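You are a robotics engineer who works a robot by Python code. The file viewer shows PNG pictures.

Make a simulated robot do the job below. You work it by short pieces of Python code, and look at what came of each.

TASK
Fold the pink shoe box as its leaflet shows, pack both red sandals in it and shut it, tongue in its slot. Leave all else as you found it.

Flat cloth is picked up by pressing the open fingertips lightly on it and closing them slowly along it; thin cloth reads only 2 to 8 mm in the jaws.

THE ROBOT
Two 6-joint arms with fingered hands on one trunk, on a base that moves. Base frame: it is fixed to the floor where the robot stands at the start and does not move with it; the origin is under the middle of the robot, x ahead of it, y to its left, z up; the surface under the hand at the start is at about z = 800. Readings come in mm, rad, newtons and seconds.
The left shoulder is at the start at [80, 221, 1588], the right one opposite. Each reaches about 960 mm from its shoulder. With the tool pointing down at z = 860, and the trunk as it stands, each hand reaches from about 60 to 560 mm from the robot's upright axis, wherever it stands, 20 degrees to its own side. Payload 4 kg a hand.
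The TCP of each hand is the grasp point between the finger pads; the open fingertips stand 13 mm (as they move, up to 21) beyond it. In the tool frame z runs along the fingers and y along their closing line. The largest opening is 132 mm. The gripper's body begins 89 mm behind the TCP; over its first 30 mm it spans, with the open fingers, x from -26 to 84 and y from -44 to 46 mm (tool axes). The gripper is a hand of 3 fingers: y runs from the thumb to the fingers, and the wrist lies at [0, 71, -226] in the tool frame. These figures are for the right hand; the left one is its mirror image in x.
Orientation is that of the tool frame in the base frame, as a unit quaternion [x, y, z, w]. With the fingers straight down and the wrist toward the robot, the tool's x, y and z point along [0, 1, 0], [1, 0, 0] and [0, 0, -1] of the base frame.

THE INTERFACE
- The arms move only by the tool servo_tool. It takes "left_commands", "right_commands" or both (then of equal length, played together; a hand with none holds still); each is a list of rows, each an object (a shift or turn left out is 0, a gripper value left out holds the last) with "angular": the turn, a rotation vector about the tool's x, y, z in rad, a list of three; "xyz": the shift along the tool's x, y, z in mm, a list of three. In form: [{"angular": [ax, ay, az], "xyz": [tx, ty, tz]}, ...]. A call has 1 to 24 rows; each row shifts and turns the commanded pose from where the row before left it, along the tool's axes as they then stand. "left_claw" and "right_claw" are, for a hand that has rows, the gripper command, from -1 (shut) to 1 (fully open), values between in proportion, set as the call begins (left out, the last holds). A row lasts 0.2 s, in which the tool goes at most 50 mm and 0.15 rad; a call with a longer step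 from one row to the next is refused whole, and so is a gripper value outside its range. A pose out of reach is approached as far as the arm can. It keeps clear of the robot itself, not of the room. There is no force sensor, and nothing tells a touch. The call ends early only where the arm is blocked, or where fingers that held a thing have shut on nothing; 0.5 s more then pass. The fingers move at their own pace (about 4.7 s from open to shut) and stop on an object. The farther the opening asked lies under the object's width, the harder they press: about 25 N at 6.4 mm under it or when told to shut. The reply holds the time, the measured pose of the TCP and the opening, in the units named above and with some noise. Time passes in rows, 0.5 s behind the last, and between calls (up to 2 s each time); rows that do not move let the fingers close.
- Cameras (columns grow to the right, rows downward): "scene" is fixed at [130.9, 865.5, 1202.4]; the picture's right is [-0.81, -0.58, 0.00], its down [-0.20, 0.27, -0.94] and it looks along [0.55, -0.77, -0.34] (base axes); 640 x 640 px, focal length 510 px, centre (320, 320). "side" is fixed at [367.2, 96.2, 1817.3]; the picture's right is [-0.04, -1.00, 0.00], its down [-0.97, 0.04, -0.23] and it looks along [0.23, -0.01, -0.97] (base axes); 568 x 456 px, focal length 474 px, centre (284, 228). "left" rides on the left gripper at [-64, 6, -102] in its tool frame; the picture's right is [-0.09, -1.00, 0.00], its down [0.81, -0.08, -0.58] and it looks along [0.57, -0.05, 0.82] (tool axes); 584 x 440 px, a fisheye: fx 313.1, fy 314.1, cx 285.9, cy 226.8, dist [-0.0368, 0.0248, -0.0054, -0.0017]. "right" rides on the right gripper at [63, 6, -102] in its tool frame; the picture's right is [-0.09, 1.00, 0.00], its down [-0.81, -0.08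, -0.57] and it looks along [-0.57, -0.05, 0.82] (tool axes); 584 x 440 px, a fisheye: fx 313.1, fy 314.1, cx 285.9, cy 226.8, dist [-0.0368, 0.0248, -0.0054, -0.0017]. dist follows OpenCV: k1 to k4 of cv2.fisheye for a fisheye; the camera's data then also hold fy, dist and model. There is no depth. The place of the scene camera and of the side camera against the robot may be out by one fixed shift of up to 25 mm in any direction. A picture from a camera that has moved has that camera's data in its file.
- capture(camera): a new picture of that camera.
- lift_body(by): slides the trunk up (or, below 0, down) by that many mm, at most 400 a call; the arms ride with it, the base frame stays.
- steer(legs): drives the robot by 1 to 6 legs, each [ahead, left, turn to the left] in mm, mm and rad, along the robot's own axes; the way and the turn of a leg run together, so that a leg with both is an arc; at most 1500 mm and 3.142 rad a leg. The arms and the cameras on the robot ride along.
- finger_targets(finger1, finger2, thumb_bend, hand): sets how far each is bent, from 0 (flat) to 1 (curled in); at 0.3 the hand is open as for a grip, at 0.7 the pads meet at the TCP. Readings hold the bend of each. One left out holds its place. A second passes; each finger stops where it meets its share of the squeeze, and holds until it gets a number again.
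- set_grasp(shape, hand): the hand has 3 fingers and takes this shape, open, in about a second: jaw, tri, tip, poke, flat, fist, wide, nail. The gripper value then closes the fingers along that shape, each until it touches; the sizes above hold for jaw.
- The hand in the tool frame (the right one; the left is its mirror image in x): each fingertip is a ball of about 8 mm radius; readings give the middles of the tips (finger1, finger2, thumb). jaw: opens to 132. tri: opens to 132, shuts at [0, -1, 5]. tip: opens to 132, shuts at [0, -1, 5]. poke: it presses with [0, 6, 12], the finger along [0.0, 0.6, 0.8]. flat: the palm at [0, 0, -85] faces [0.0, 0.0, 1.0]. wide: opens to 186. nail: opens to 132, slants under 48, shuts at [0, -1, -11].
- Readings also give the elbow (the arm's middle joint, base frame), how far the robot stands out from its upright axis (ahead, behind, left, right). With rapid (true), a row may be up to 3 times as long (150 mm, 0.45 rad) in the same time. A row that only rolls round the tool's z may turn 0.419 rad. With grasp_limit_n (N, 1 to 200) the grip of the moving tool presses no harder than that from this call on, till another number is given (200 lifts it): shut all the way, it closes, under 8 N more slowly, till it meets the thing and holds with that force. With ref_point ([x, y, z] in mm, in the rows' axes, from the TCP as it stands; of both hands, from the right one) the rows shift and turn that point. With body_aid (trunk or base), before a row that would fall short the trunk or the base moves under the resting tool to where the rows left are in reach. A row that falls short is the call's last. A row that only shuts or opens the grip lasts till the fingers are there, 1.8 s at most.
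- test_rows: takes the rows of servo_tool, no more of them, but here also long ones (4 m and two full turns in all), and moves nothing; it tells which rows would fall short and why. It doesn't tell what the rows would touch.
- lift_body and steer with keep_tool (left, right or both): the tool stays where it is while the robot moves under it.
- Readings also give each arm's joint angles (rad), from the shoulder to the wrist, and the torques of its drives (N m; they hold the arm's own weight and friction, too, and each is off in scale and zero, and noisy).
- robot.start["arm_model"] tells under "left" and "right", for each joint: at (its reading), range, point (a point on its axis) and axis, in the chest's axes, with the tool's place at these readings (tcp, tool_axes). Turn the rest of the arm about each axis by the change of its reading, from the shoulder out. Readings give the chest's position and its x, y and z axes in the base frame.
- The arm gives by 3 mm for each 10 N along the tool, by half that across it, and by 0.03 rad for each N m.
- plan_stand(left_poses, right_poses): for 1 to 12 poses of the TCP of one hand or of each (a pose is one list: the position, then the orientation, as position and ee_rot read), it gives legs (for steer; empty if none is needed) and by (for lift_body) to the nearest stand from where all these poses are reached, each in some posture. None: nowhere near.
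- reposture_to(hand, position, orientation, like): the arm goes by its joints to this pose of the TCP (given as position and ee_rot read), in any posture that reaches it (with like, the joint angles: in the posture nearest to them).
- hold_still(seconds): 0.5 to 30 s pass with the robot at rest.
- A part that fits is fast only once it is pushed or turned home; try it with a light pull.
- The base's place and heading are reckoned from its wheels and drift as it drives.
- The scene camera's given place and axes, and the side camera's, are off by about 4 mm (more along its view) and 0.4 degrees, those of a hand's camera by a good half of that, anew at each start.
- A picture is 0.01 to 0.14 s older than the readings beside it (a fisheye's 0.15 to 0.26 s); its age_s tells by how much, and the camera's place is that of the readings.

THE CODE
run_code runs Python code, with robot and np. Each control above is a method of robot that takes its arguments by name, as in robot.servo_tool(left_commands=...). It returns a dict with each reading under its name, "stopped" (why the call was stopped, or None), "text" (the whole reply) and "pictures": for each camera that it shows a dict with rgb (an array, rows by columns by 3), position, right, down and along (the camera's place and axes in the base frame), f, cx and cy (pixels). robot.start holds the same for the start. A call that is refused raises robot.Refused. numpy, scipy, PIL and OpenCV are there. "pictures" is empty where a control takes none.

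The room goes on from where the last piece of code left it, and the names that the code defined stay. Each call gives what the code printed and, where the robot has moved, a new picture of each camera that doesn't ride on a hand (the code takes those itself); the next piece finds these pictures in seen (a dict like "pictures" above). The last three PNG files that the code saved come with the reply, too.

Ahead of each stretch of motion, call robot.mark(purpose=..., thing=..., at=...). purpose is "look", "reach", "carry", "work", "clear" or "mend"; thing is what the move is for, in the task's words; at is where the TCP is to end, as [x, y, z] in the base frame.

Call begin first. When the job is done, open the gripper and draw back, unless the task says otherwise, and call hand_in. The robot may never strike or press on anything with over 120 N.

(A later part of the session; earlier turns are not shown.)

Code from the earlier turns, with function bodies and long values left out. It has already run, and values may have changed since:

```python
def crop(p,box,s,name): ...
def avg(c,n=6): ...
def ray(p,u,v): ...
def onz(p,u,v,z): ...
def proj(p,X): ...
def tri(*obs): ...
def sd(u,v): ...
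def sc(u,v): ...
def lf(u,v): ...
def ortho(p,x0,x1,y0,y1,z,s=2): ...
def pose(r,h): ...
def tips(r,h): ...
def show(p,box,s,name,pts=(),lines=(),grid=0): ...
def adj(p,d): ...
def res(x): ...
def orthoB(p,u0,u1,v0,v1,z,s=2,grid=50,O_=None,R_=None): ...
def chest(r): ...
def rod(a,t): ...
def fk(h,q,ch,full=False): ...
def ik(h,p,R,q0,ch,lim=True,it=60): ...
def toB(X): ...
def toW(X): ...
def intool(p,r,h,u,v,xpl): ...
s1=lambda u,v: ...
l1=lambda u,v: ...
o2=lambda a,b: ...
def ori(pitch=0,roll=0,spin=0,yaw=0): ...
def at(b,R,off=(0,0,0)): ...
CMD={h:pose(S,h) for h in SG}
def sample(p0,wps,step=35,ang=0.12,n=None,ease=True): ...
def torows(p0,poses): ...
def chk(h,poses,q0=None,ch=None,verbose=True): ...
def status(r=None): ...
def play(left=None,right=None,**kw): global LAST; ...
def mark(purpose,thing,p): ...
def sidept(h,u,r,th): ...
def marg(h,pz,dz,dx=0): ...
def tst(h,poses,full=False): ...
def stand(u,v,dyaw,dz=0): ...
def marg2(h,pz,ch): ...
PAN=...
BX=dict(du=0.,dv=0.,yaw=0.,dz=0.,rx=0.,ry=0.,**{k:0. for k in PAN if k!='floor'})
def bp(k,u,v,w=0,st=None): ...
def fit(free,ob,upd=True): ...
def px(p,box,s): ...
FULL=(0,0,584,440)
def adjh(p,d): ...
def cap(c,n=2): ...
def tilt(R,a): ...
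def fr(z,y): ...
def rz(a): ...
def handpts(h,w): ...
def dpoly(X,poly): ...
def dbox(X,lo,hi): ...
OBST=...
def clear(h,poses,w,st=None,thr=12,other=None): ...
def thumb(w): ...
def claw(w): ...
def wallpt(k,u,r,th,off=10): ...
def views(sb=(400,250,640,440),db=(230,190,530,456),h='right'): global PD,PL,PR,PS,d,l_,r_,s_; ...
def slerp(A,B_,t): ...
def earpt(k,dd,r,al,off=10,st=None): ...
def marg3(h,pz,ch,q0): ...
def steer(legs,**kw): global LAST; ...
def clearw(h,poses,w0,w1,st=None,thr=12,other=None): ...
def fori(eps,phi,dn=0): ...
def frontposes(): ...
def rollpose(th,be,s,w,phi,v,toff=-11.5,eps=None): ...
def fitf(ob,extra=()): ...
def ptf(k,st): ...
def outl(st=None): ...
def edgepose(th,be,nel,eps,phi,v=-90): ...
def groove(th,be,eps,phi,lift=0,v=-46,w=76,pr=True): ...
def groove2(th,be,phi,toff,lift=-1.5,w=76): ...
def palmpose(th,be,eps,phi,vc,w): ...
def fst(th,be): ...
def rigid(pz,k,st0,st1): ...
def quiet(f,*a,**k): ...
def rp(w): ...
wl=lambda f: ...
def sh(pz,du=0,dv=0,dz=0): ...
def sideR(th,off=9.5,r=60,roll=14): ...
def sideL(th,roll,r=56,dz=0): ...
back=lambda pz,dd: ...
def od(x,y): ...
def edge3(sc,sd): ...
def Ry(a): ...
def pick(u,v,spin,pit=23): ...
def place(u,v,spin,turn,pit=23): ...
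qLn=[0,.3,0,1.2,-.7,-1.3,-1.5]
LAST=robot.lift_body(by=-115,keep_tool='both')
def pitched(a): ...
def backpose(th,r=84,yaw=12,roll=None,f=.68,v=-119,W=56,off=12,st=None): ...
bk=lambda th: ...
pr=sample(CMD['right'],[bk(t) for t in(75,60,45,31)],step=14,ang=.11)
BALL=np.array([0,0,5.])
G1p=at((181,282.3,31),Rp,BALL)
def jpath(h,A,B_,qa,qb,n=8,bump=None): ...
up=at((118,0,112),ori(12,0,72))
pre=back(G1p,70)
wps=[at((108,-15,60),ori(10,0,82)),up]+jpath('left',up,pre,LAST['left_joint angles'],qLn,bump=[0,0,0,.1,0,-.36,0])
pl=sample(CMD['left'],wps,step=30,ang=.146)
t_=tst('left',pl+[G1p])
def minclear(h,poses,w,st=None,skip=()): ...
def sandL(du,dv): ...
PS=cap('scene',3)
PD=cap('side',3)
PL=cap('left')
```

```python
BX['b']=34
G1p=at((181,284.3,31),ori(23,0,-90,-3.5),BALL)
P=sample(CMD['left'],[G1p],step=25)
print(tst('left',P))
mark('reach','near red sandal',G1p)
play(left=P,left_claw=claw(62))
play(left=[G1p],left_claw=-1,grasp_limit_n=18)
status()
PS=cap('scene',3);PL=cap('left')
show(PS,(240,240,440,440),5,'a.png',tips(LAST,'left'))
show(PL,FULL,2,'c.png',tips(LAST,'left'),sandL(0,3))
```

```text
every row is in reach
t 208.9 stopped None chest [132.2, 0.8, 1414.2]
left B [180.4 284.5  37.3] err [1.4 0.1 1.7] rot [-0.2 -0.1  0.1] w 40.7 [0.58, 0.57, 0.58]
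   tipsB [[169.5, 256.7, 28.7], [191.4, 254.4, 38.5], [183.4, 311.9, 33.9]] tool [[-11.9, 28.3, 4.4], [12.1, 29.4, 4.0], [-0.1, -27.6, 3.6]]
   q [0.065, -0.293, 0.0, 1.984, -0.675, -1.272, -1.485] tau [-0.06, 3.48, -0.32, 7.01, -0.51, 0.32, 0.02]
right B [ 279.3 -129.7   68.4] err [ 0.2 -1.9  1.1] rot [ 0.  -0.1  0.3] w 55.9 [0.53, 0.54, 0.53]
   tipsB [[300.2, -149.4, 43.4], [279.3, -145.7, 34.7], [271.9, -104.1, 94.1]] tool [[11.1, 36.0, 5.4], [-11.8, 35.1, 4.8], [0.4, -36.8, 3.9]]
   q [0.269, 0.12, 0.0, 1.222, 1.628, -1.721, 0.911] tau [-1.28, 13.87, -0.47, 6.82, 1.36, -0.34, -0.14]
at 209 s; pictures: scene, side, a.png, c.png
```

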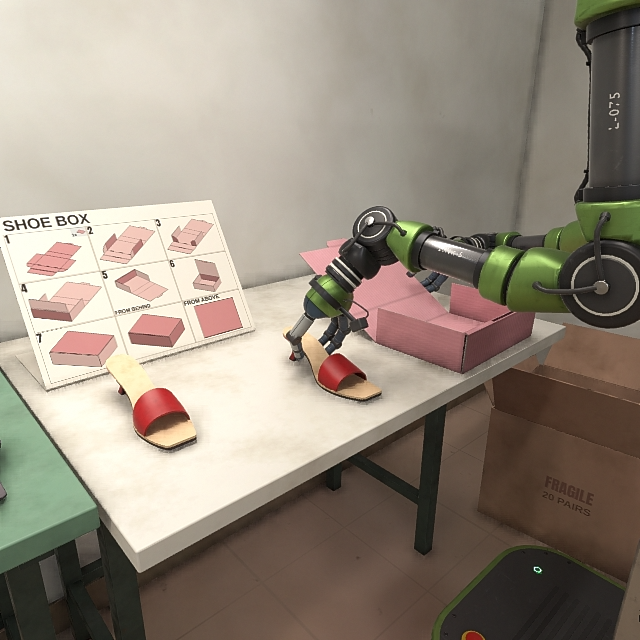

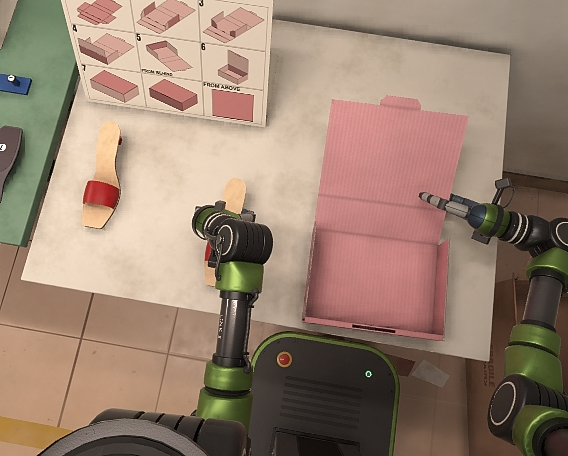

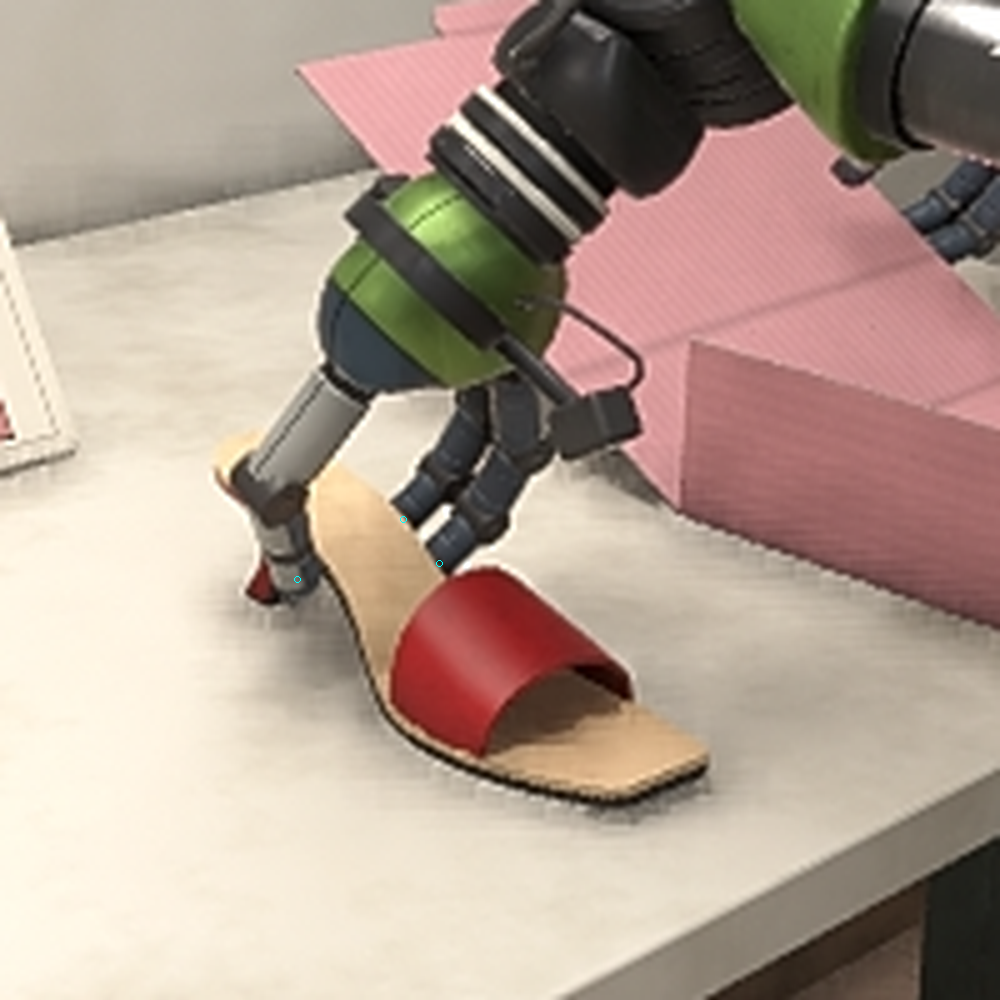

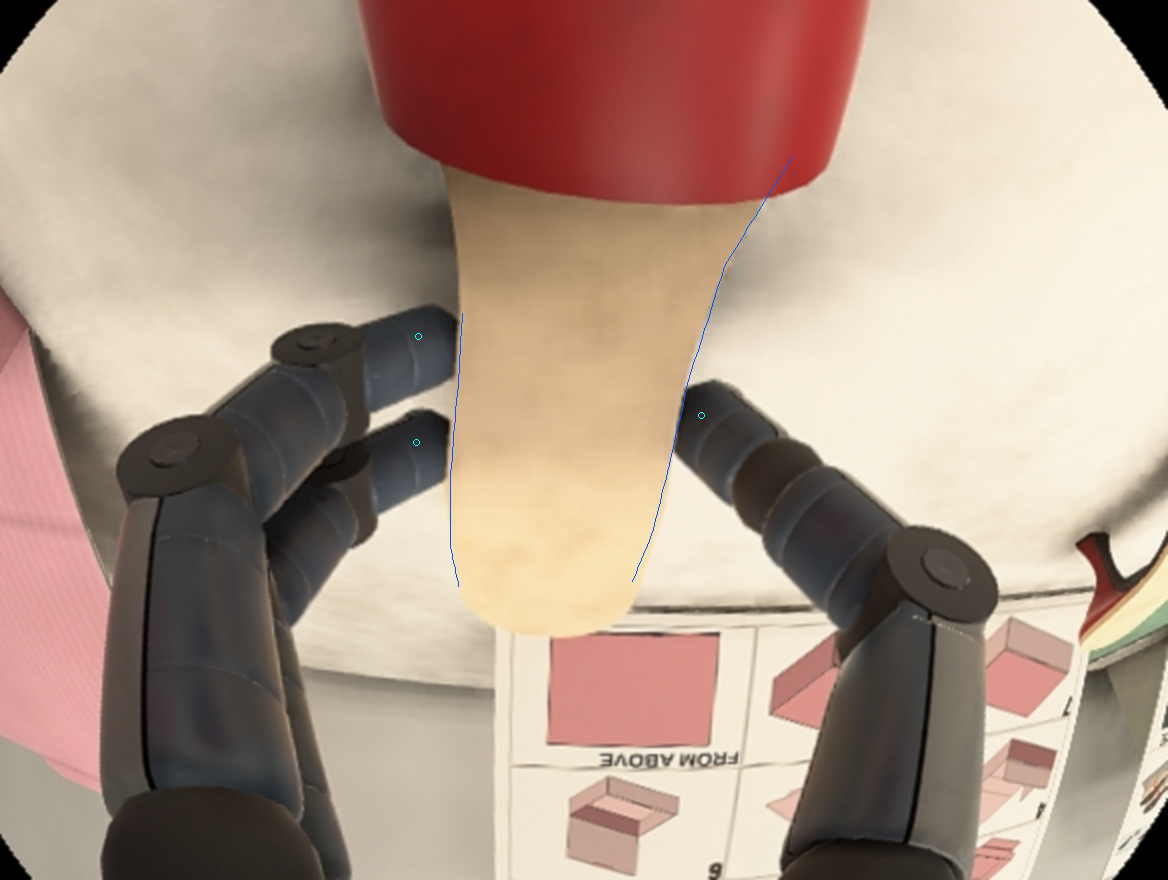

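```python
for k in ('sand toe','sand strap','sand heel'):OBST.pop(k,None)
SP=np.array([(31,266,0),(31,312,0),(60,252,0),(60,324,0),(100,249,0),(100,327,0),(100,288,55),(130,258,10),(130,322,10),(238,280,-2.8),(260,280,55),(245,259,52),(245,302,52)],float)
SPt=(np.array([toW(x) for x in SP])-G1p[0])@G1p[1]
def sclear(poses,st=None):
    best={}
    for i,(p,R) in enumerate(poses):
        X=toB(p+SPt@R.T)
        for k in PAN:
            Rk,t=ptf(k,st or BX);dd=dpoly((X-t)@Rk,PAN[k][3])-.75;j=dd.argmin()
            if k not in best or dd[j]<best[k][0]:best[k]=(round(float(dd[j]),1),i,int(j))
    print({k:v for k,v in best.items() if v[0]<40})
Rpl=ori(23,0,-90,-90+BX['yaw'])
b=bp('floor',152,-35);P1=at((b[0],b[1],33),Rpl,BALL)
print(toB(P1[0]+SPt@P1[1].T).round(0))
w1=sh(G1p,0,-2,45)
w2=at((172,225,135),ori(23,0,-90,-25),BALL)
w3=at((155,20,140),ori(23,0,-90,-78),BALL)
w4=sh(P1,0,0,88)
P=sample(CMD['left'],[w1,w2,w3,w4],step=[22,38,42,32])
print(len(P),tst('left',P+[P1]))
sclear(P);clear('left',P+[P1],41,other=([CMD['right']],56));sclear([P1])
```

```text
[[ 116.   80.    2.]
 [ 162.   85.    2.]
 [ 105.   50.    2.]
 [ 177.   57.    2.]
 [ 106.   10.    2.]
 [ 184.   17.    2.]
 [ 145.   14.   57.]
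 [ 118.  -19.   12.]
 [ 181.  -13.   12.]
 [ 150. -124.   -1.]
 [ 152. -146.   57.]
 [ 129. -133.   54.]
 [ 172. -129.   54.]]
17 every row is in reach
{'sL': (18.9, 15, 1)}
left {'other': (73.9, 17, 'th0')}
{'floor': (0.1, 0, 9), 'sR': (21.4, 0, 10), 'sL': (19.6, 0, 1), 'b': (8.9, 0, 5)}
at 209 s; pictures: scene, side
```

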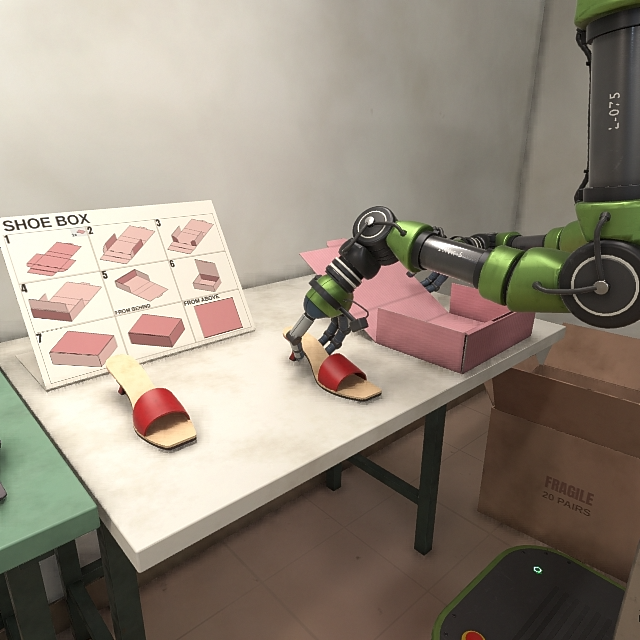

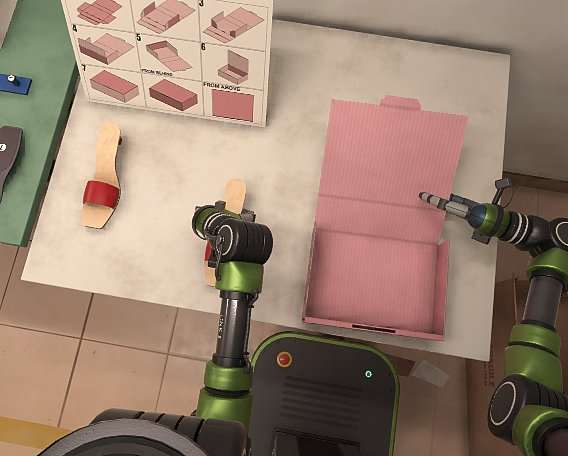

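```python
w2=at((172,225,145),ori(23,0,-90,-25),BALL)
w3=at((155,20,150),ori(23,0,-90,-78),BALL)
w4=sh(P1,0,0,92)
P=sample(CMD['left'],[w1,w2,w3,w4],step=[22,38,42,32])
mark('carry','near red sandal',P1)
play(left=P)
status()
PS=cap('scene',3);PD=cap('side',3);PL=cap('left')
pp,RR=pose(LAST,'left');X=list(pp+SPt@RR.T)
show(PS,(300,150,600,400),4,'a.png',X,outl());show(PD,(230,100,530,366),4,'b.png',X,outl());show(PL,FULL,2,'c.png',X,outl())
```

```text
t 212.8 stopped None chest [132.4, 0.0, 1414.2]
left B [150.4 -63.9 131.8] err [1.9 1.4 2.2] rot [-0.1 -0.4 -0. ] w 40.5 [0.58, 0.57, 0.58]
   tipsB [[121.9, -55.5, 122.9], [121.4, -77.5, 132.7], [178.0, -64.3, 128.7]] tool [[-11.9, 28.3, 4.4], [12.1, 29.4, 4.0], [-0.1, -27.6, 3.6]]
   q [-0.613, -0.138, 0.0, 2.124, -0.159, -1.204, -2.358] tau [0.21, 6.26, -0.33, 6.63, 0.07, 0.8, -0.01]
right B [ 279.3 -130.2   68.2] err [ 0.2 -2.5  0.9] rot [ 0.  -0.1  0.3] w 55.9 [0.53, 0.54, 0.53]
   tipsB [[300.2, -149.9, 43.2], [279.3, -146.2, 34.5], [271.9, -104.6, 93.9]] tool [[11.1, 36.0, 5.4], [-11.8, 35.1, 4.8], [0.4, -36.8, 3.9]]
   q [0.269, 0.12, 0.0, 1.223, 1.628, -1.721, 0.911] tau [-1.03, 14.51, -0.42, 6.63, 1.49, -0.44, -0.19]
at 213 s; pictures: scene, side, a.png, b.png, c.png
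```

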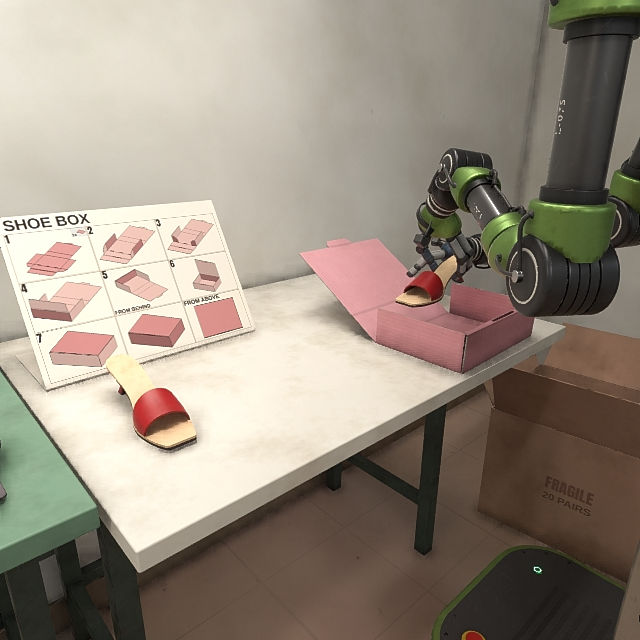

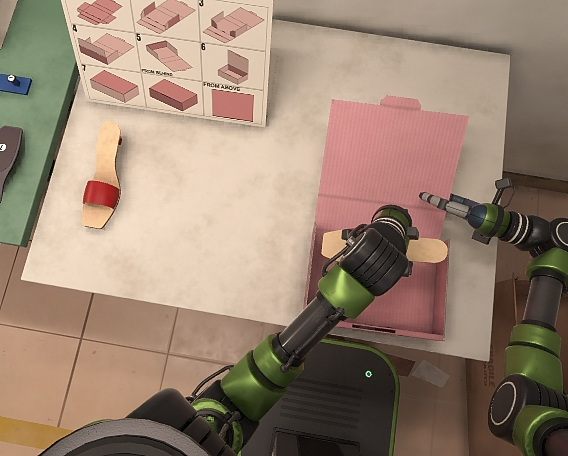

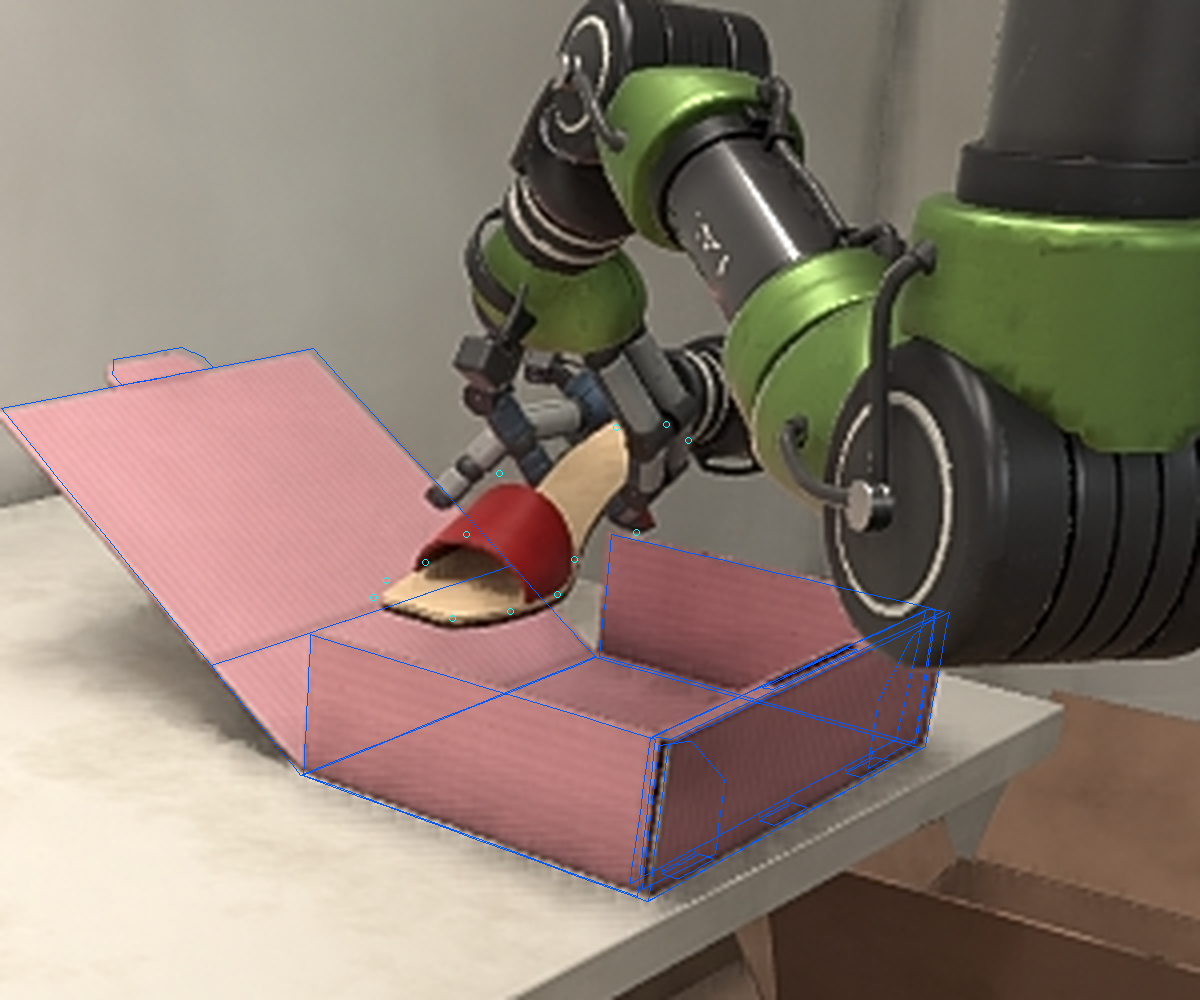

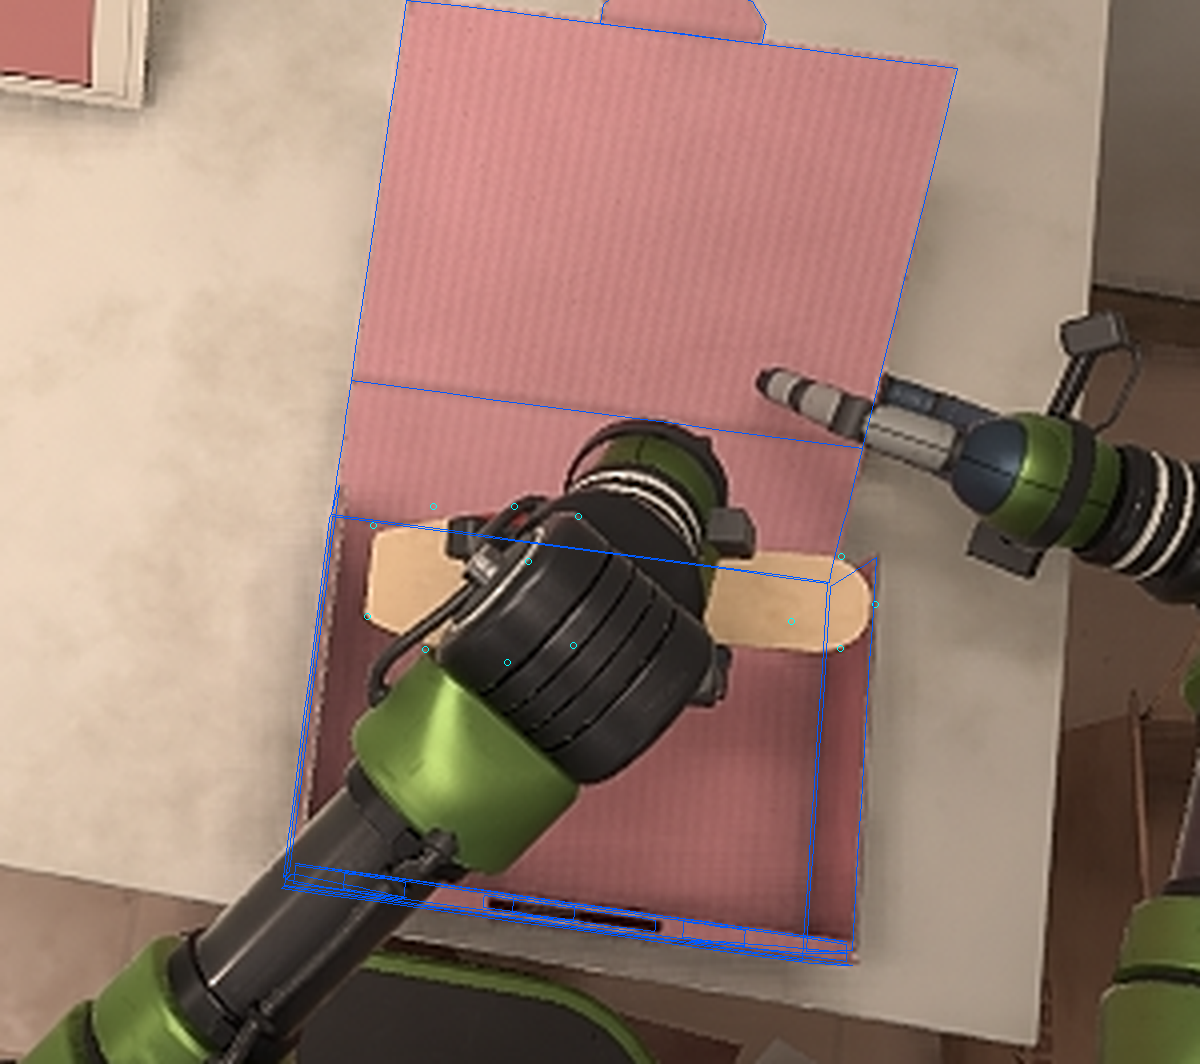

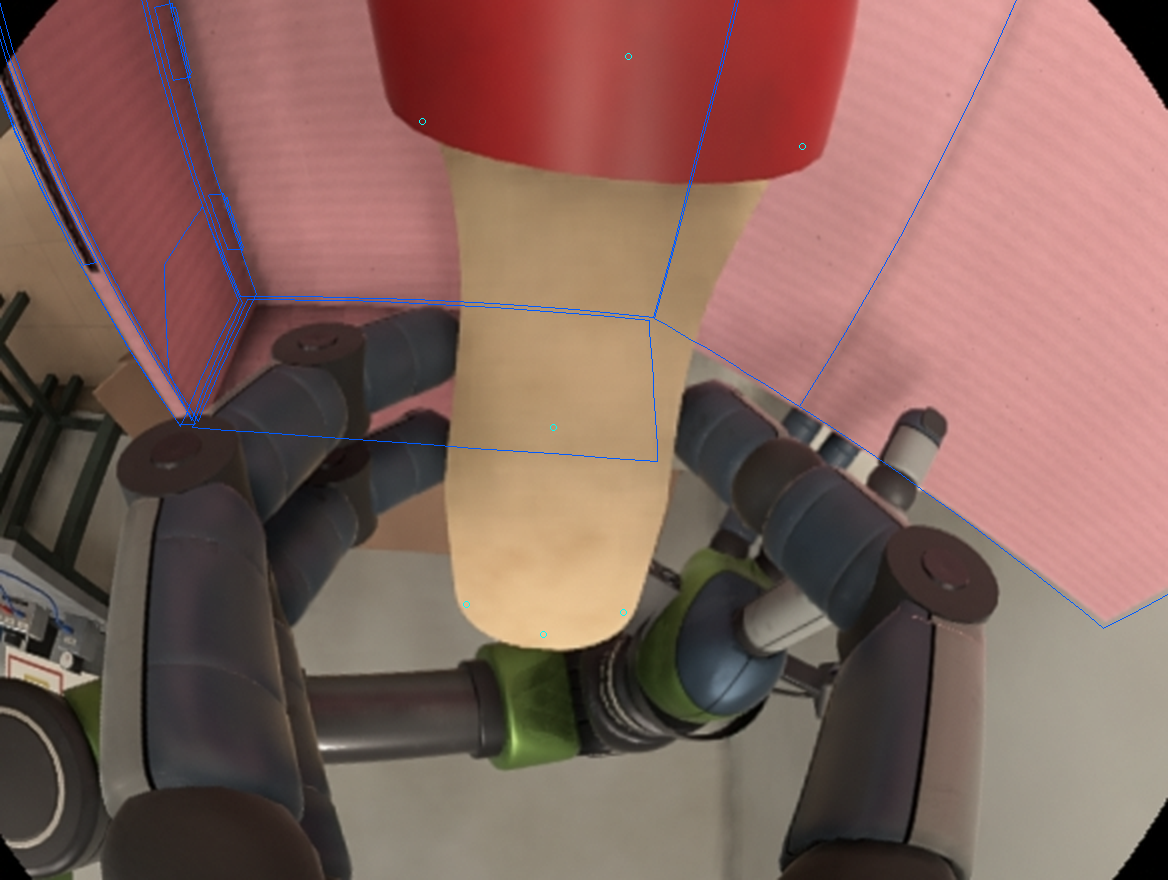

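```python
P1=sh(P1,-1,0,-0.5)
play(left=sample(CMD['left'],[sh(P1,0,0,14),P1],step=[28,8]))
mark('clear','near red sandal',sh(P1,0,0,90))
play(left=[P1]*3,left_claw=claw(60))
status()
PS=cap('scene',3);PD=cap('side',3);PL=cap('left')
pp,RR=pose(LAST,'left');X=list(pp+SPt@RR.T)
show(PD,(230,100,530,366),4,'b.png',X,outl());show(PL,FULL,2,'c.png',X,outl())
G2p=at((261.5,575.2,31),ori(23,0,-90,-1),BALL)
P=sample(CMD['left'],[back(P1,60),at((165,40,150),ori(23,0,-90,-75),BALL),at((215,450,150),ori(23,0,-90,-12),BALL),back(G2p,70)],step=[25,40,48,38])
print(len(P),tst('left',P+[G2p]));clear('left',P,76,thr=30)
```

```text
t 215.8 stopped None chest [132.2, 0.3, 1414.3]
left B [150.2 -65.1  37.7] err [2.8 0.1 0.6] rot [-0.2 -0.3 -0.1] w 59.5 [0.52, 0.52, 0.52]
   tipsB [[112.2, -57.3, 28.8], [112.3, -79.4, 37.4], [189.4, -65.2, 34.5]] tool [[-11.7, 37.8, 4.5], [12.0, 38.3, 5.3], [-0.1, -39.1, 3.6]]
   q [-0.613, -0.178, 0.0, 1.89, -0.182, -0.935, -2.304] tau [0.03, 5.35, -0.27, 7.11, 0.04, 0.57, -0.09]
right B [ 279.1 -130.    68.3] err [ 0.1 -2.3  1. ] rot [ 0.  -0.1  0.3] w 55.9 [0.53, 0.54, 0.53]
   tipsB [[300.0, -149.7, 43.3], [279.2, -146.1, 34.6], [271.8, -104.4, 94.0]] tool [[11.1, 36.0, 5.4], [-11.8, 35.1, 4.8], [0.4, -36.8, 3.9]]
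   q [0.269, 0.12, 0.0, 1.222, 1.628, -1.721, 0.909] tau [-1.18, 14.6, -0.53, 6.53, 1.41, -0.41, -0.14]
19 every row is in reach
left {'b': (28.9, 0, 'th2')}
at 216 s; pictures: scene, side, b.png, c.png
```

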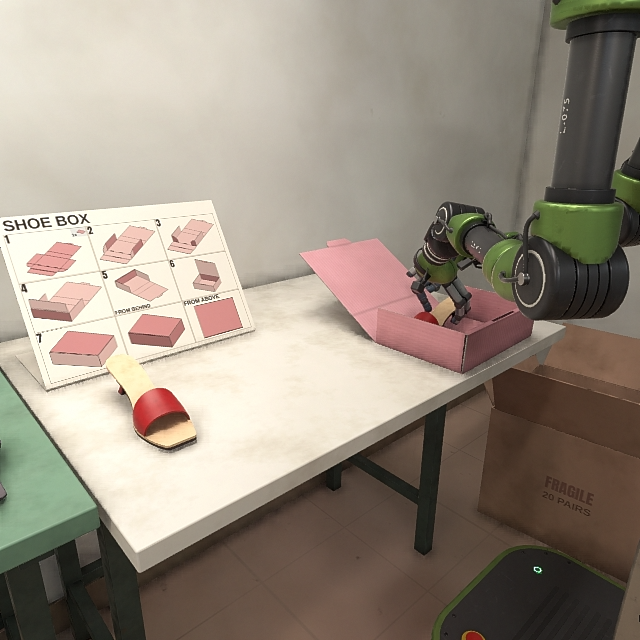

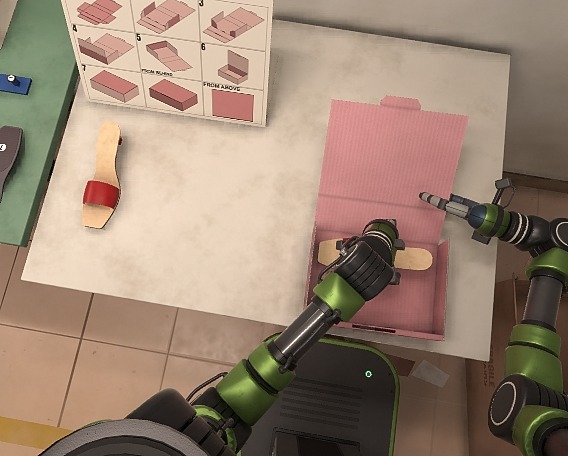

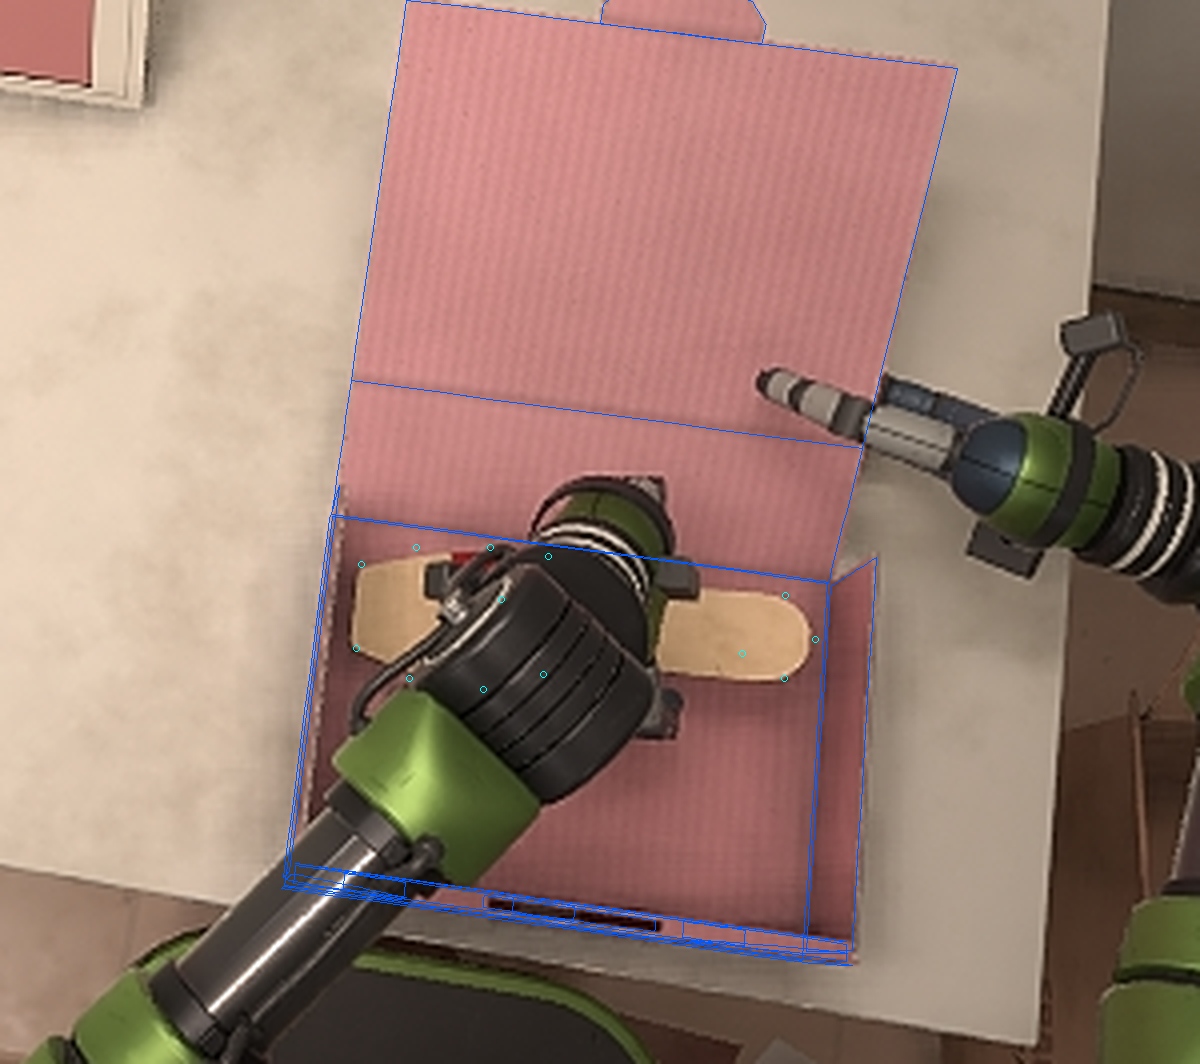

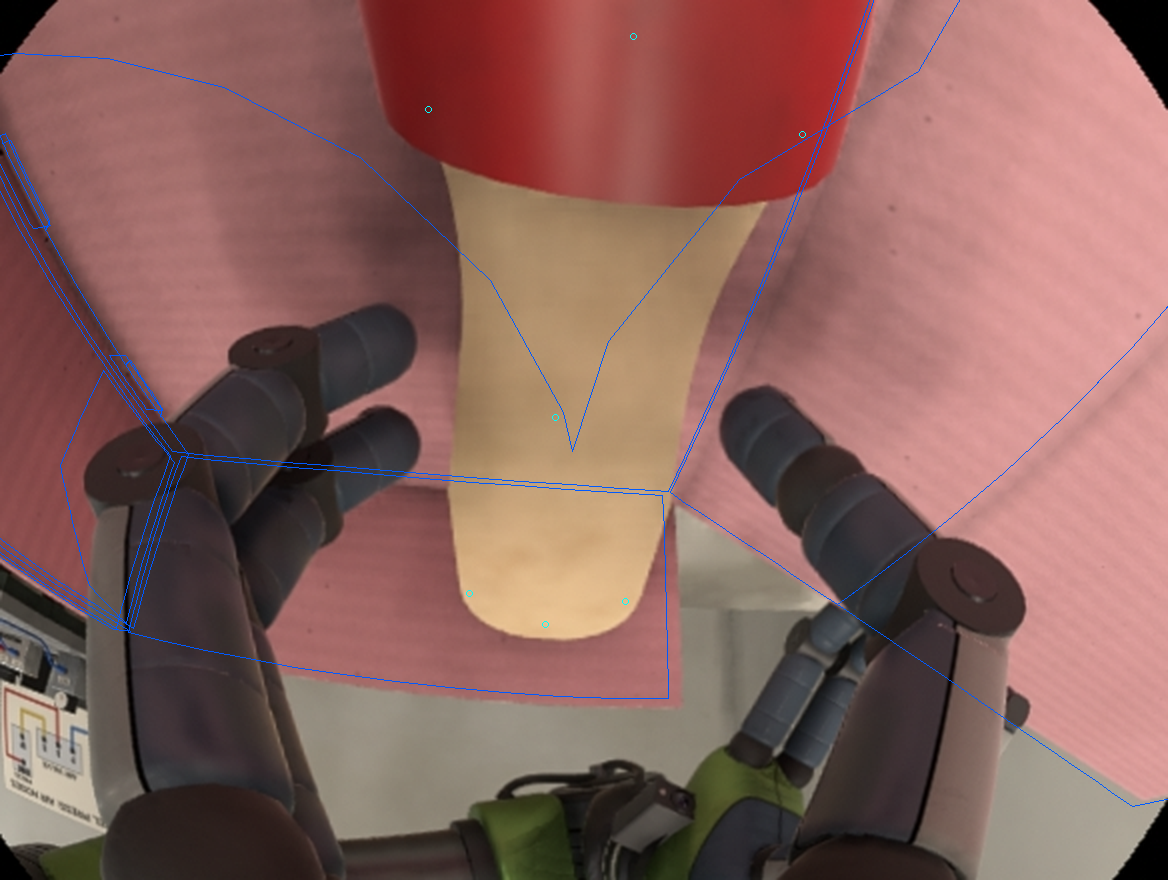

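```python
P=sample(CMD['left'],[sh(P1,-2,14,60),at((165,40,150),ori(23,0,-90,-75),BALL),at((215,450,150),ori(23,0,-90,-12),BALL),back(G2p,70)],step=[25,40,48,38])
assert tst('left',P)=='every row is in reach'
mark('reach','far red sandal',G2p)
play(left=P,left_claw=claw(74))
status()
PS=cap('scene',3);PD=cap('side',3);PL=cap('left')
X=list(pp+SPt@RR.T)
show(PS,(0,250,300,500),4,'a.png',tips(LAST,'left'),sandL(80.5,293))
show(PD,(230,100,530,366),4,'b.png',X,outl());show(PL,FULL,2,'c.png',[toW((261.5,575.2,39))],sandL(80.5,293))
```

```text
t 221.2 stopped None chest [134.3, 1.8, 1414.2]
left B [234.5 577.5 101.4] err [2.3 1.8 1.4] rot [-0.1 -0.1 -0. ] w 72.9 [0.48, 0.48, 0.48]
   tipsB [[224.4, 532.4, 92.4], [246.7, 532.7, 101.8], [236.6, 623.5, 97.5]] tool [[-12.1, 45.2, 4.7], [12.1, 44.5, 4.8], [-0.3, -46.1, 4.0]]
   q [0.749, 0.19, 0.0, 1.663, -0.283, -1.112, -2.164] tau [-0.14, 11.68, -0.33, 6.73, -0.1, 0.55, 0.02]
right B [ 279.3 -129.2   68.4] err [ 0.2 -1.4  1.1] rot [-0.1 -0.1  0.3] w 55.9 [0.53, 0.54, 0.53]
   tipsB [[300.1, -148.9, 43.5], [279.3, -145.3, 34.7], [271.9, -103.5, 94.0]] tool [[11.1, 36.0, 5.4], [-11.8, 35.1, 4.8], [0.4, -36.8, 3.9]]
   q [0.269, 0.12, 0.0, 1.223, 1.628, -1.721, 0.911] tau [-1.12, 14.72, -0.59, 6.81, 1.4, -0.41, -0.17]
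at 221 s; pictures: scene, side, a.png, b.png, c.png
```

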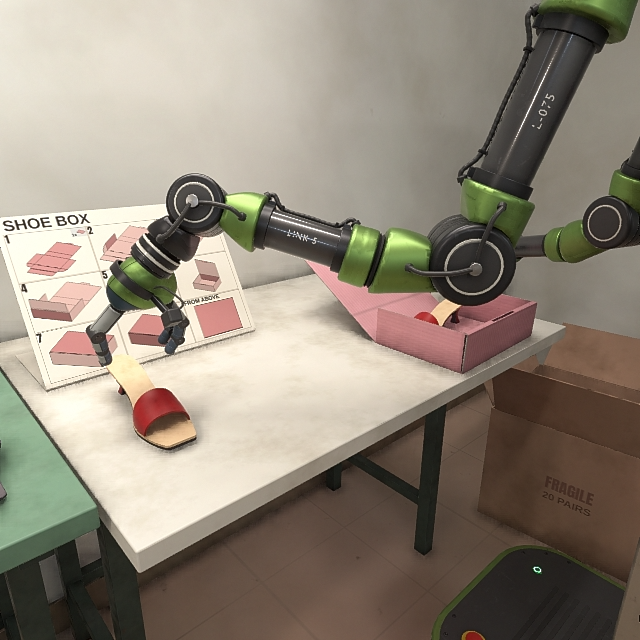

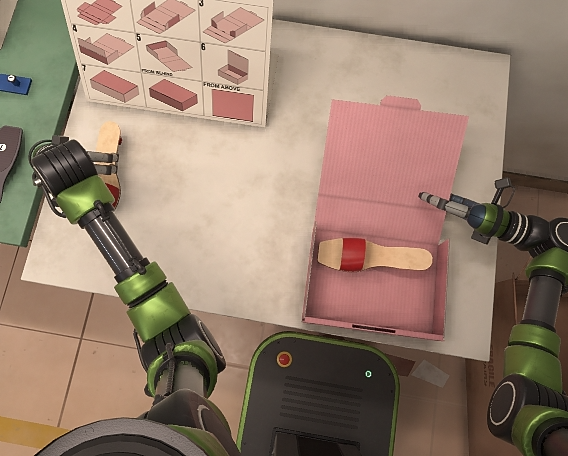

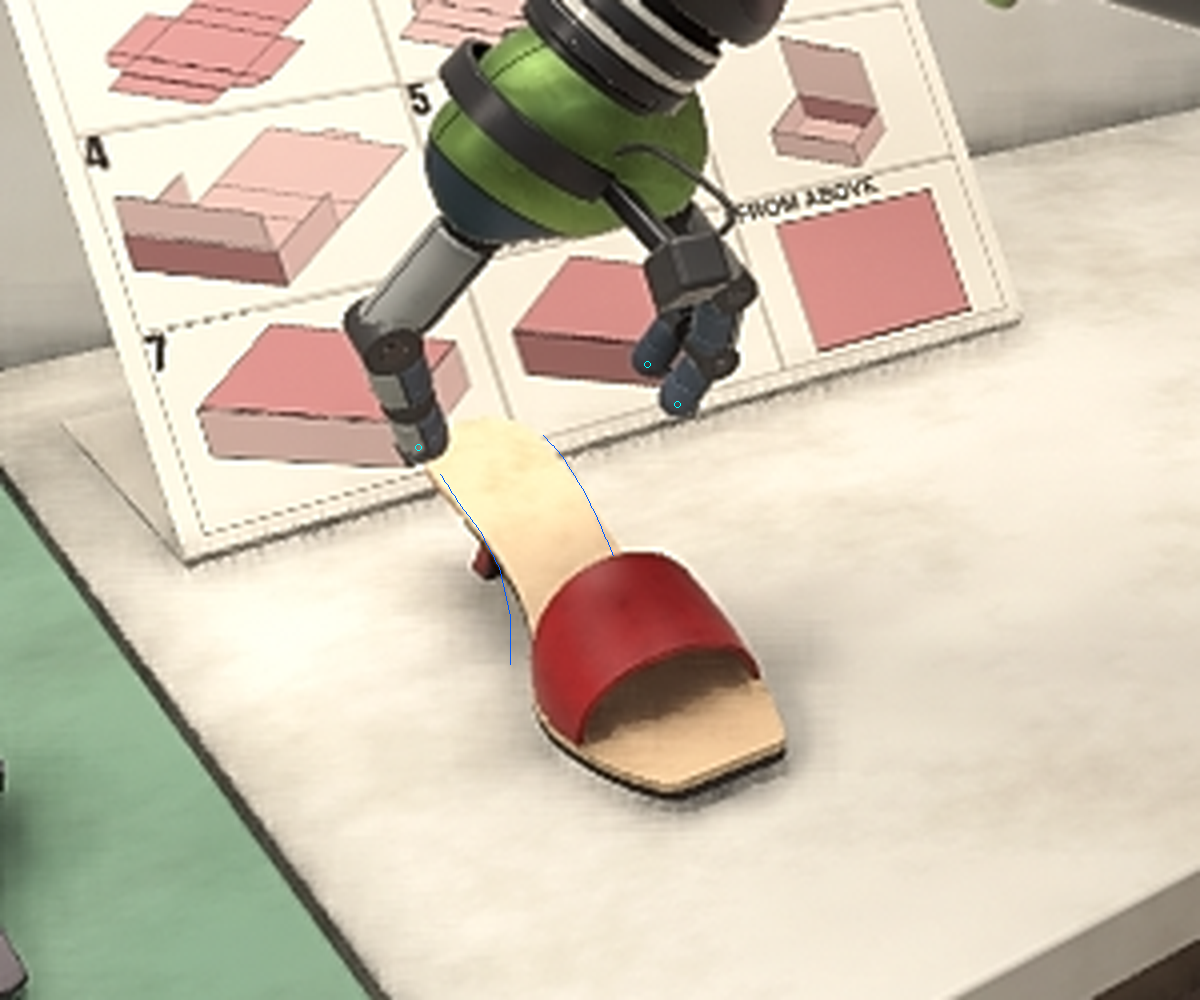

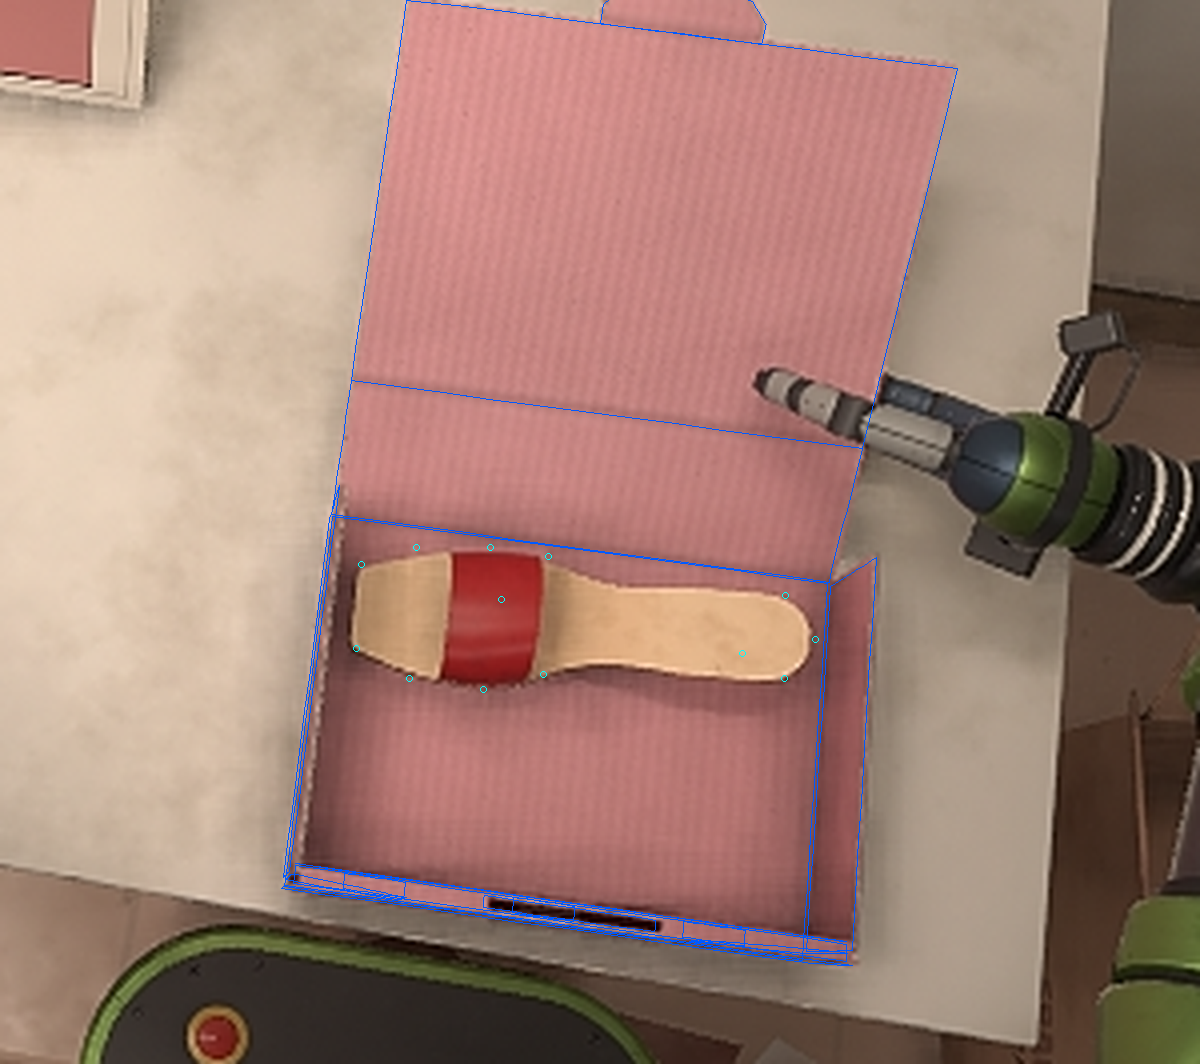

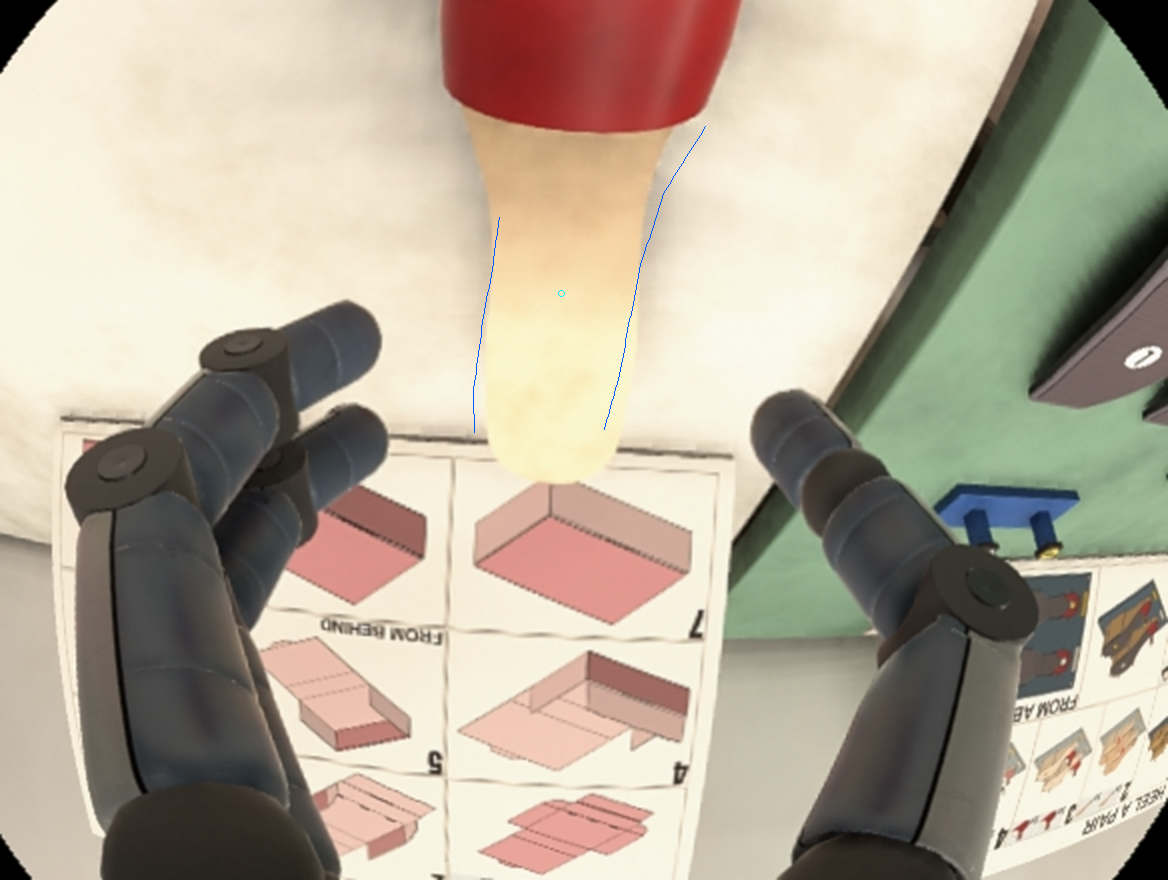

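```python
G2p=at((261,575,30.7),ori(23,0,-90,-1),BALL)
play(left=sample(CMD['left'],[G2p],step=25),left_claw=claw(62))
play(left=[G2p],left_claw=-1,grasp_limit_n=20)
status()
PL=cap('left');show(PL,FULL,2,'c.png',tips(LAST,'left'))
b=bp('floor',69,-35);P2=at((b[0],b[1],32.3),Rpl,BALL)
w1=sh(G2p,-2,-3,45)
w2=at((205,470,140),ori(23,0,-90,-18),BALL)
w3=at((90,30,150),ori(23,0,-90,-78),BALL)
w4=sh(P2,0,0,92)
P=sample(CMD['left'],[w1,w2,w3,w4],step=[22,38,45,32])
print(len(P),tst('left',P+[P2]));sclear(P);clear('left',P+[P2],58,other=([CMD['right']],56));sclear([P2])
print(marg3('left',w4,chest(LAST),LAST['left']['joints'] if 'left' in LAST and isinstance(LAST['left'],dict) else qLn))
```

```text
t 224.1 stopped None chest [134.5, 1.8, 1414.2]
left B [260.7 576.1  38.4] err [1.7 1.  3.1] rot [-0.1 -0.1 -0. ] w 41.3 [0.57, 0.58, 0.57]
   tipsB [[251.2, 546.4, 28.9], [272.6, 547.4, 38.1], [262.1, 603.7, 36.0]] tool [[-12.0, 29.8, 5.3], [11.3, 28.4, 5.2], [-0.1, -27.7, 2.5]]
   q [0.707, 0.229, 0.0, 1.424, -0.353, -0.934, -2.047] tau [0.46, 13.57, -0.28, 6.76, -0.08, 0.6, -0.04]
right B [ 279.1 -128.3   66.9] err [ 0.  -0.6 -0.4] rot [-0.1 -0.1  0.3] w 55.9 [0.53, 0.54, 0.53]
   tipsB [[299.9, -148.1, 42.0], [279.1, -144.4, 33.2], [271.7, -102.6, 92.5]] tool [[11.1, 36.0, 5.4], [-11.8, 35.1, 4.8], [0.4, -36.8, 3.9]]
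   q [0.269, 0.119, 0.0, 1.223, 1.628, -1.721, 0.911] tau [-1.08, 14.05, -0.6, 6.47, 1.42, -0.37, -0.17]
20 every row is in reach
{'sL': (23.2, 18, 1), 'f': (38.4, 19, 4), 't': (30.0, 19, 4), 'i': (29.8, 19, 4)}
left {'f': (10.9, 20, 'f10'), 't': (1.1, 20, 'f10'), 'i': (0.1, 20, 'f10')}
{'floor': (-0.7, 0, 9), 'sR': (21.4, 0, 10), 'sL': (19.6, 0, 1), 'eL': (30.2, 0, 2), 'f': (32.3, 0, 4), 'i': (18.9, 0, 4)}
-0.81 -0.30 -1.23 -2.16/377
at 224 s; pictures: scene, side, c.png
```

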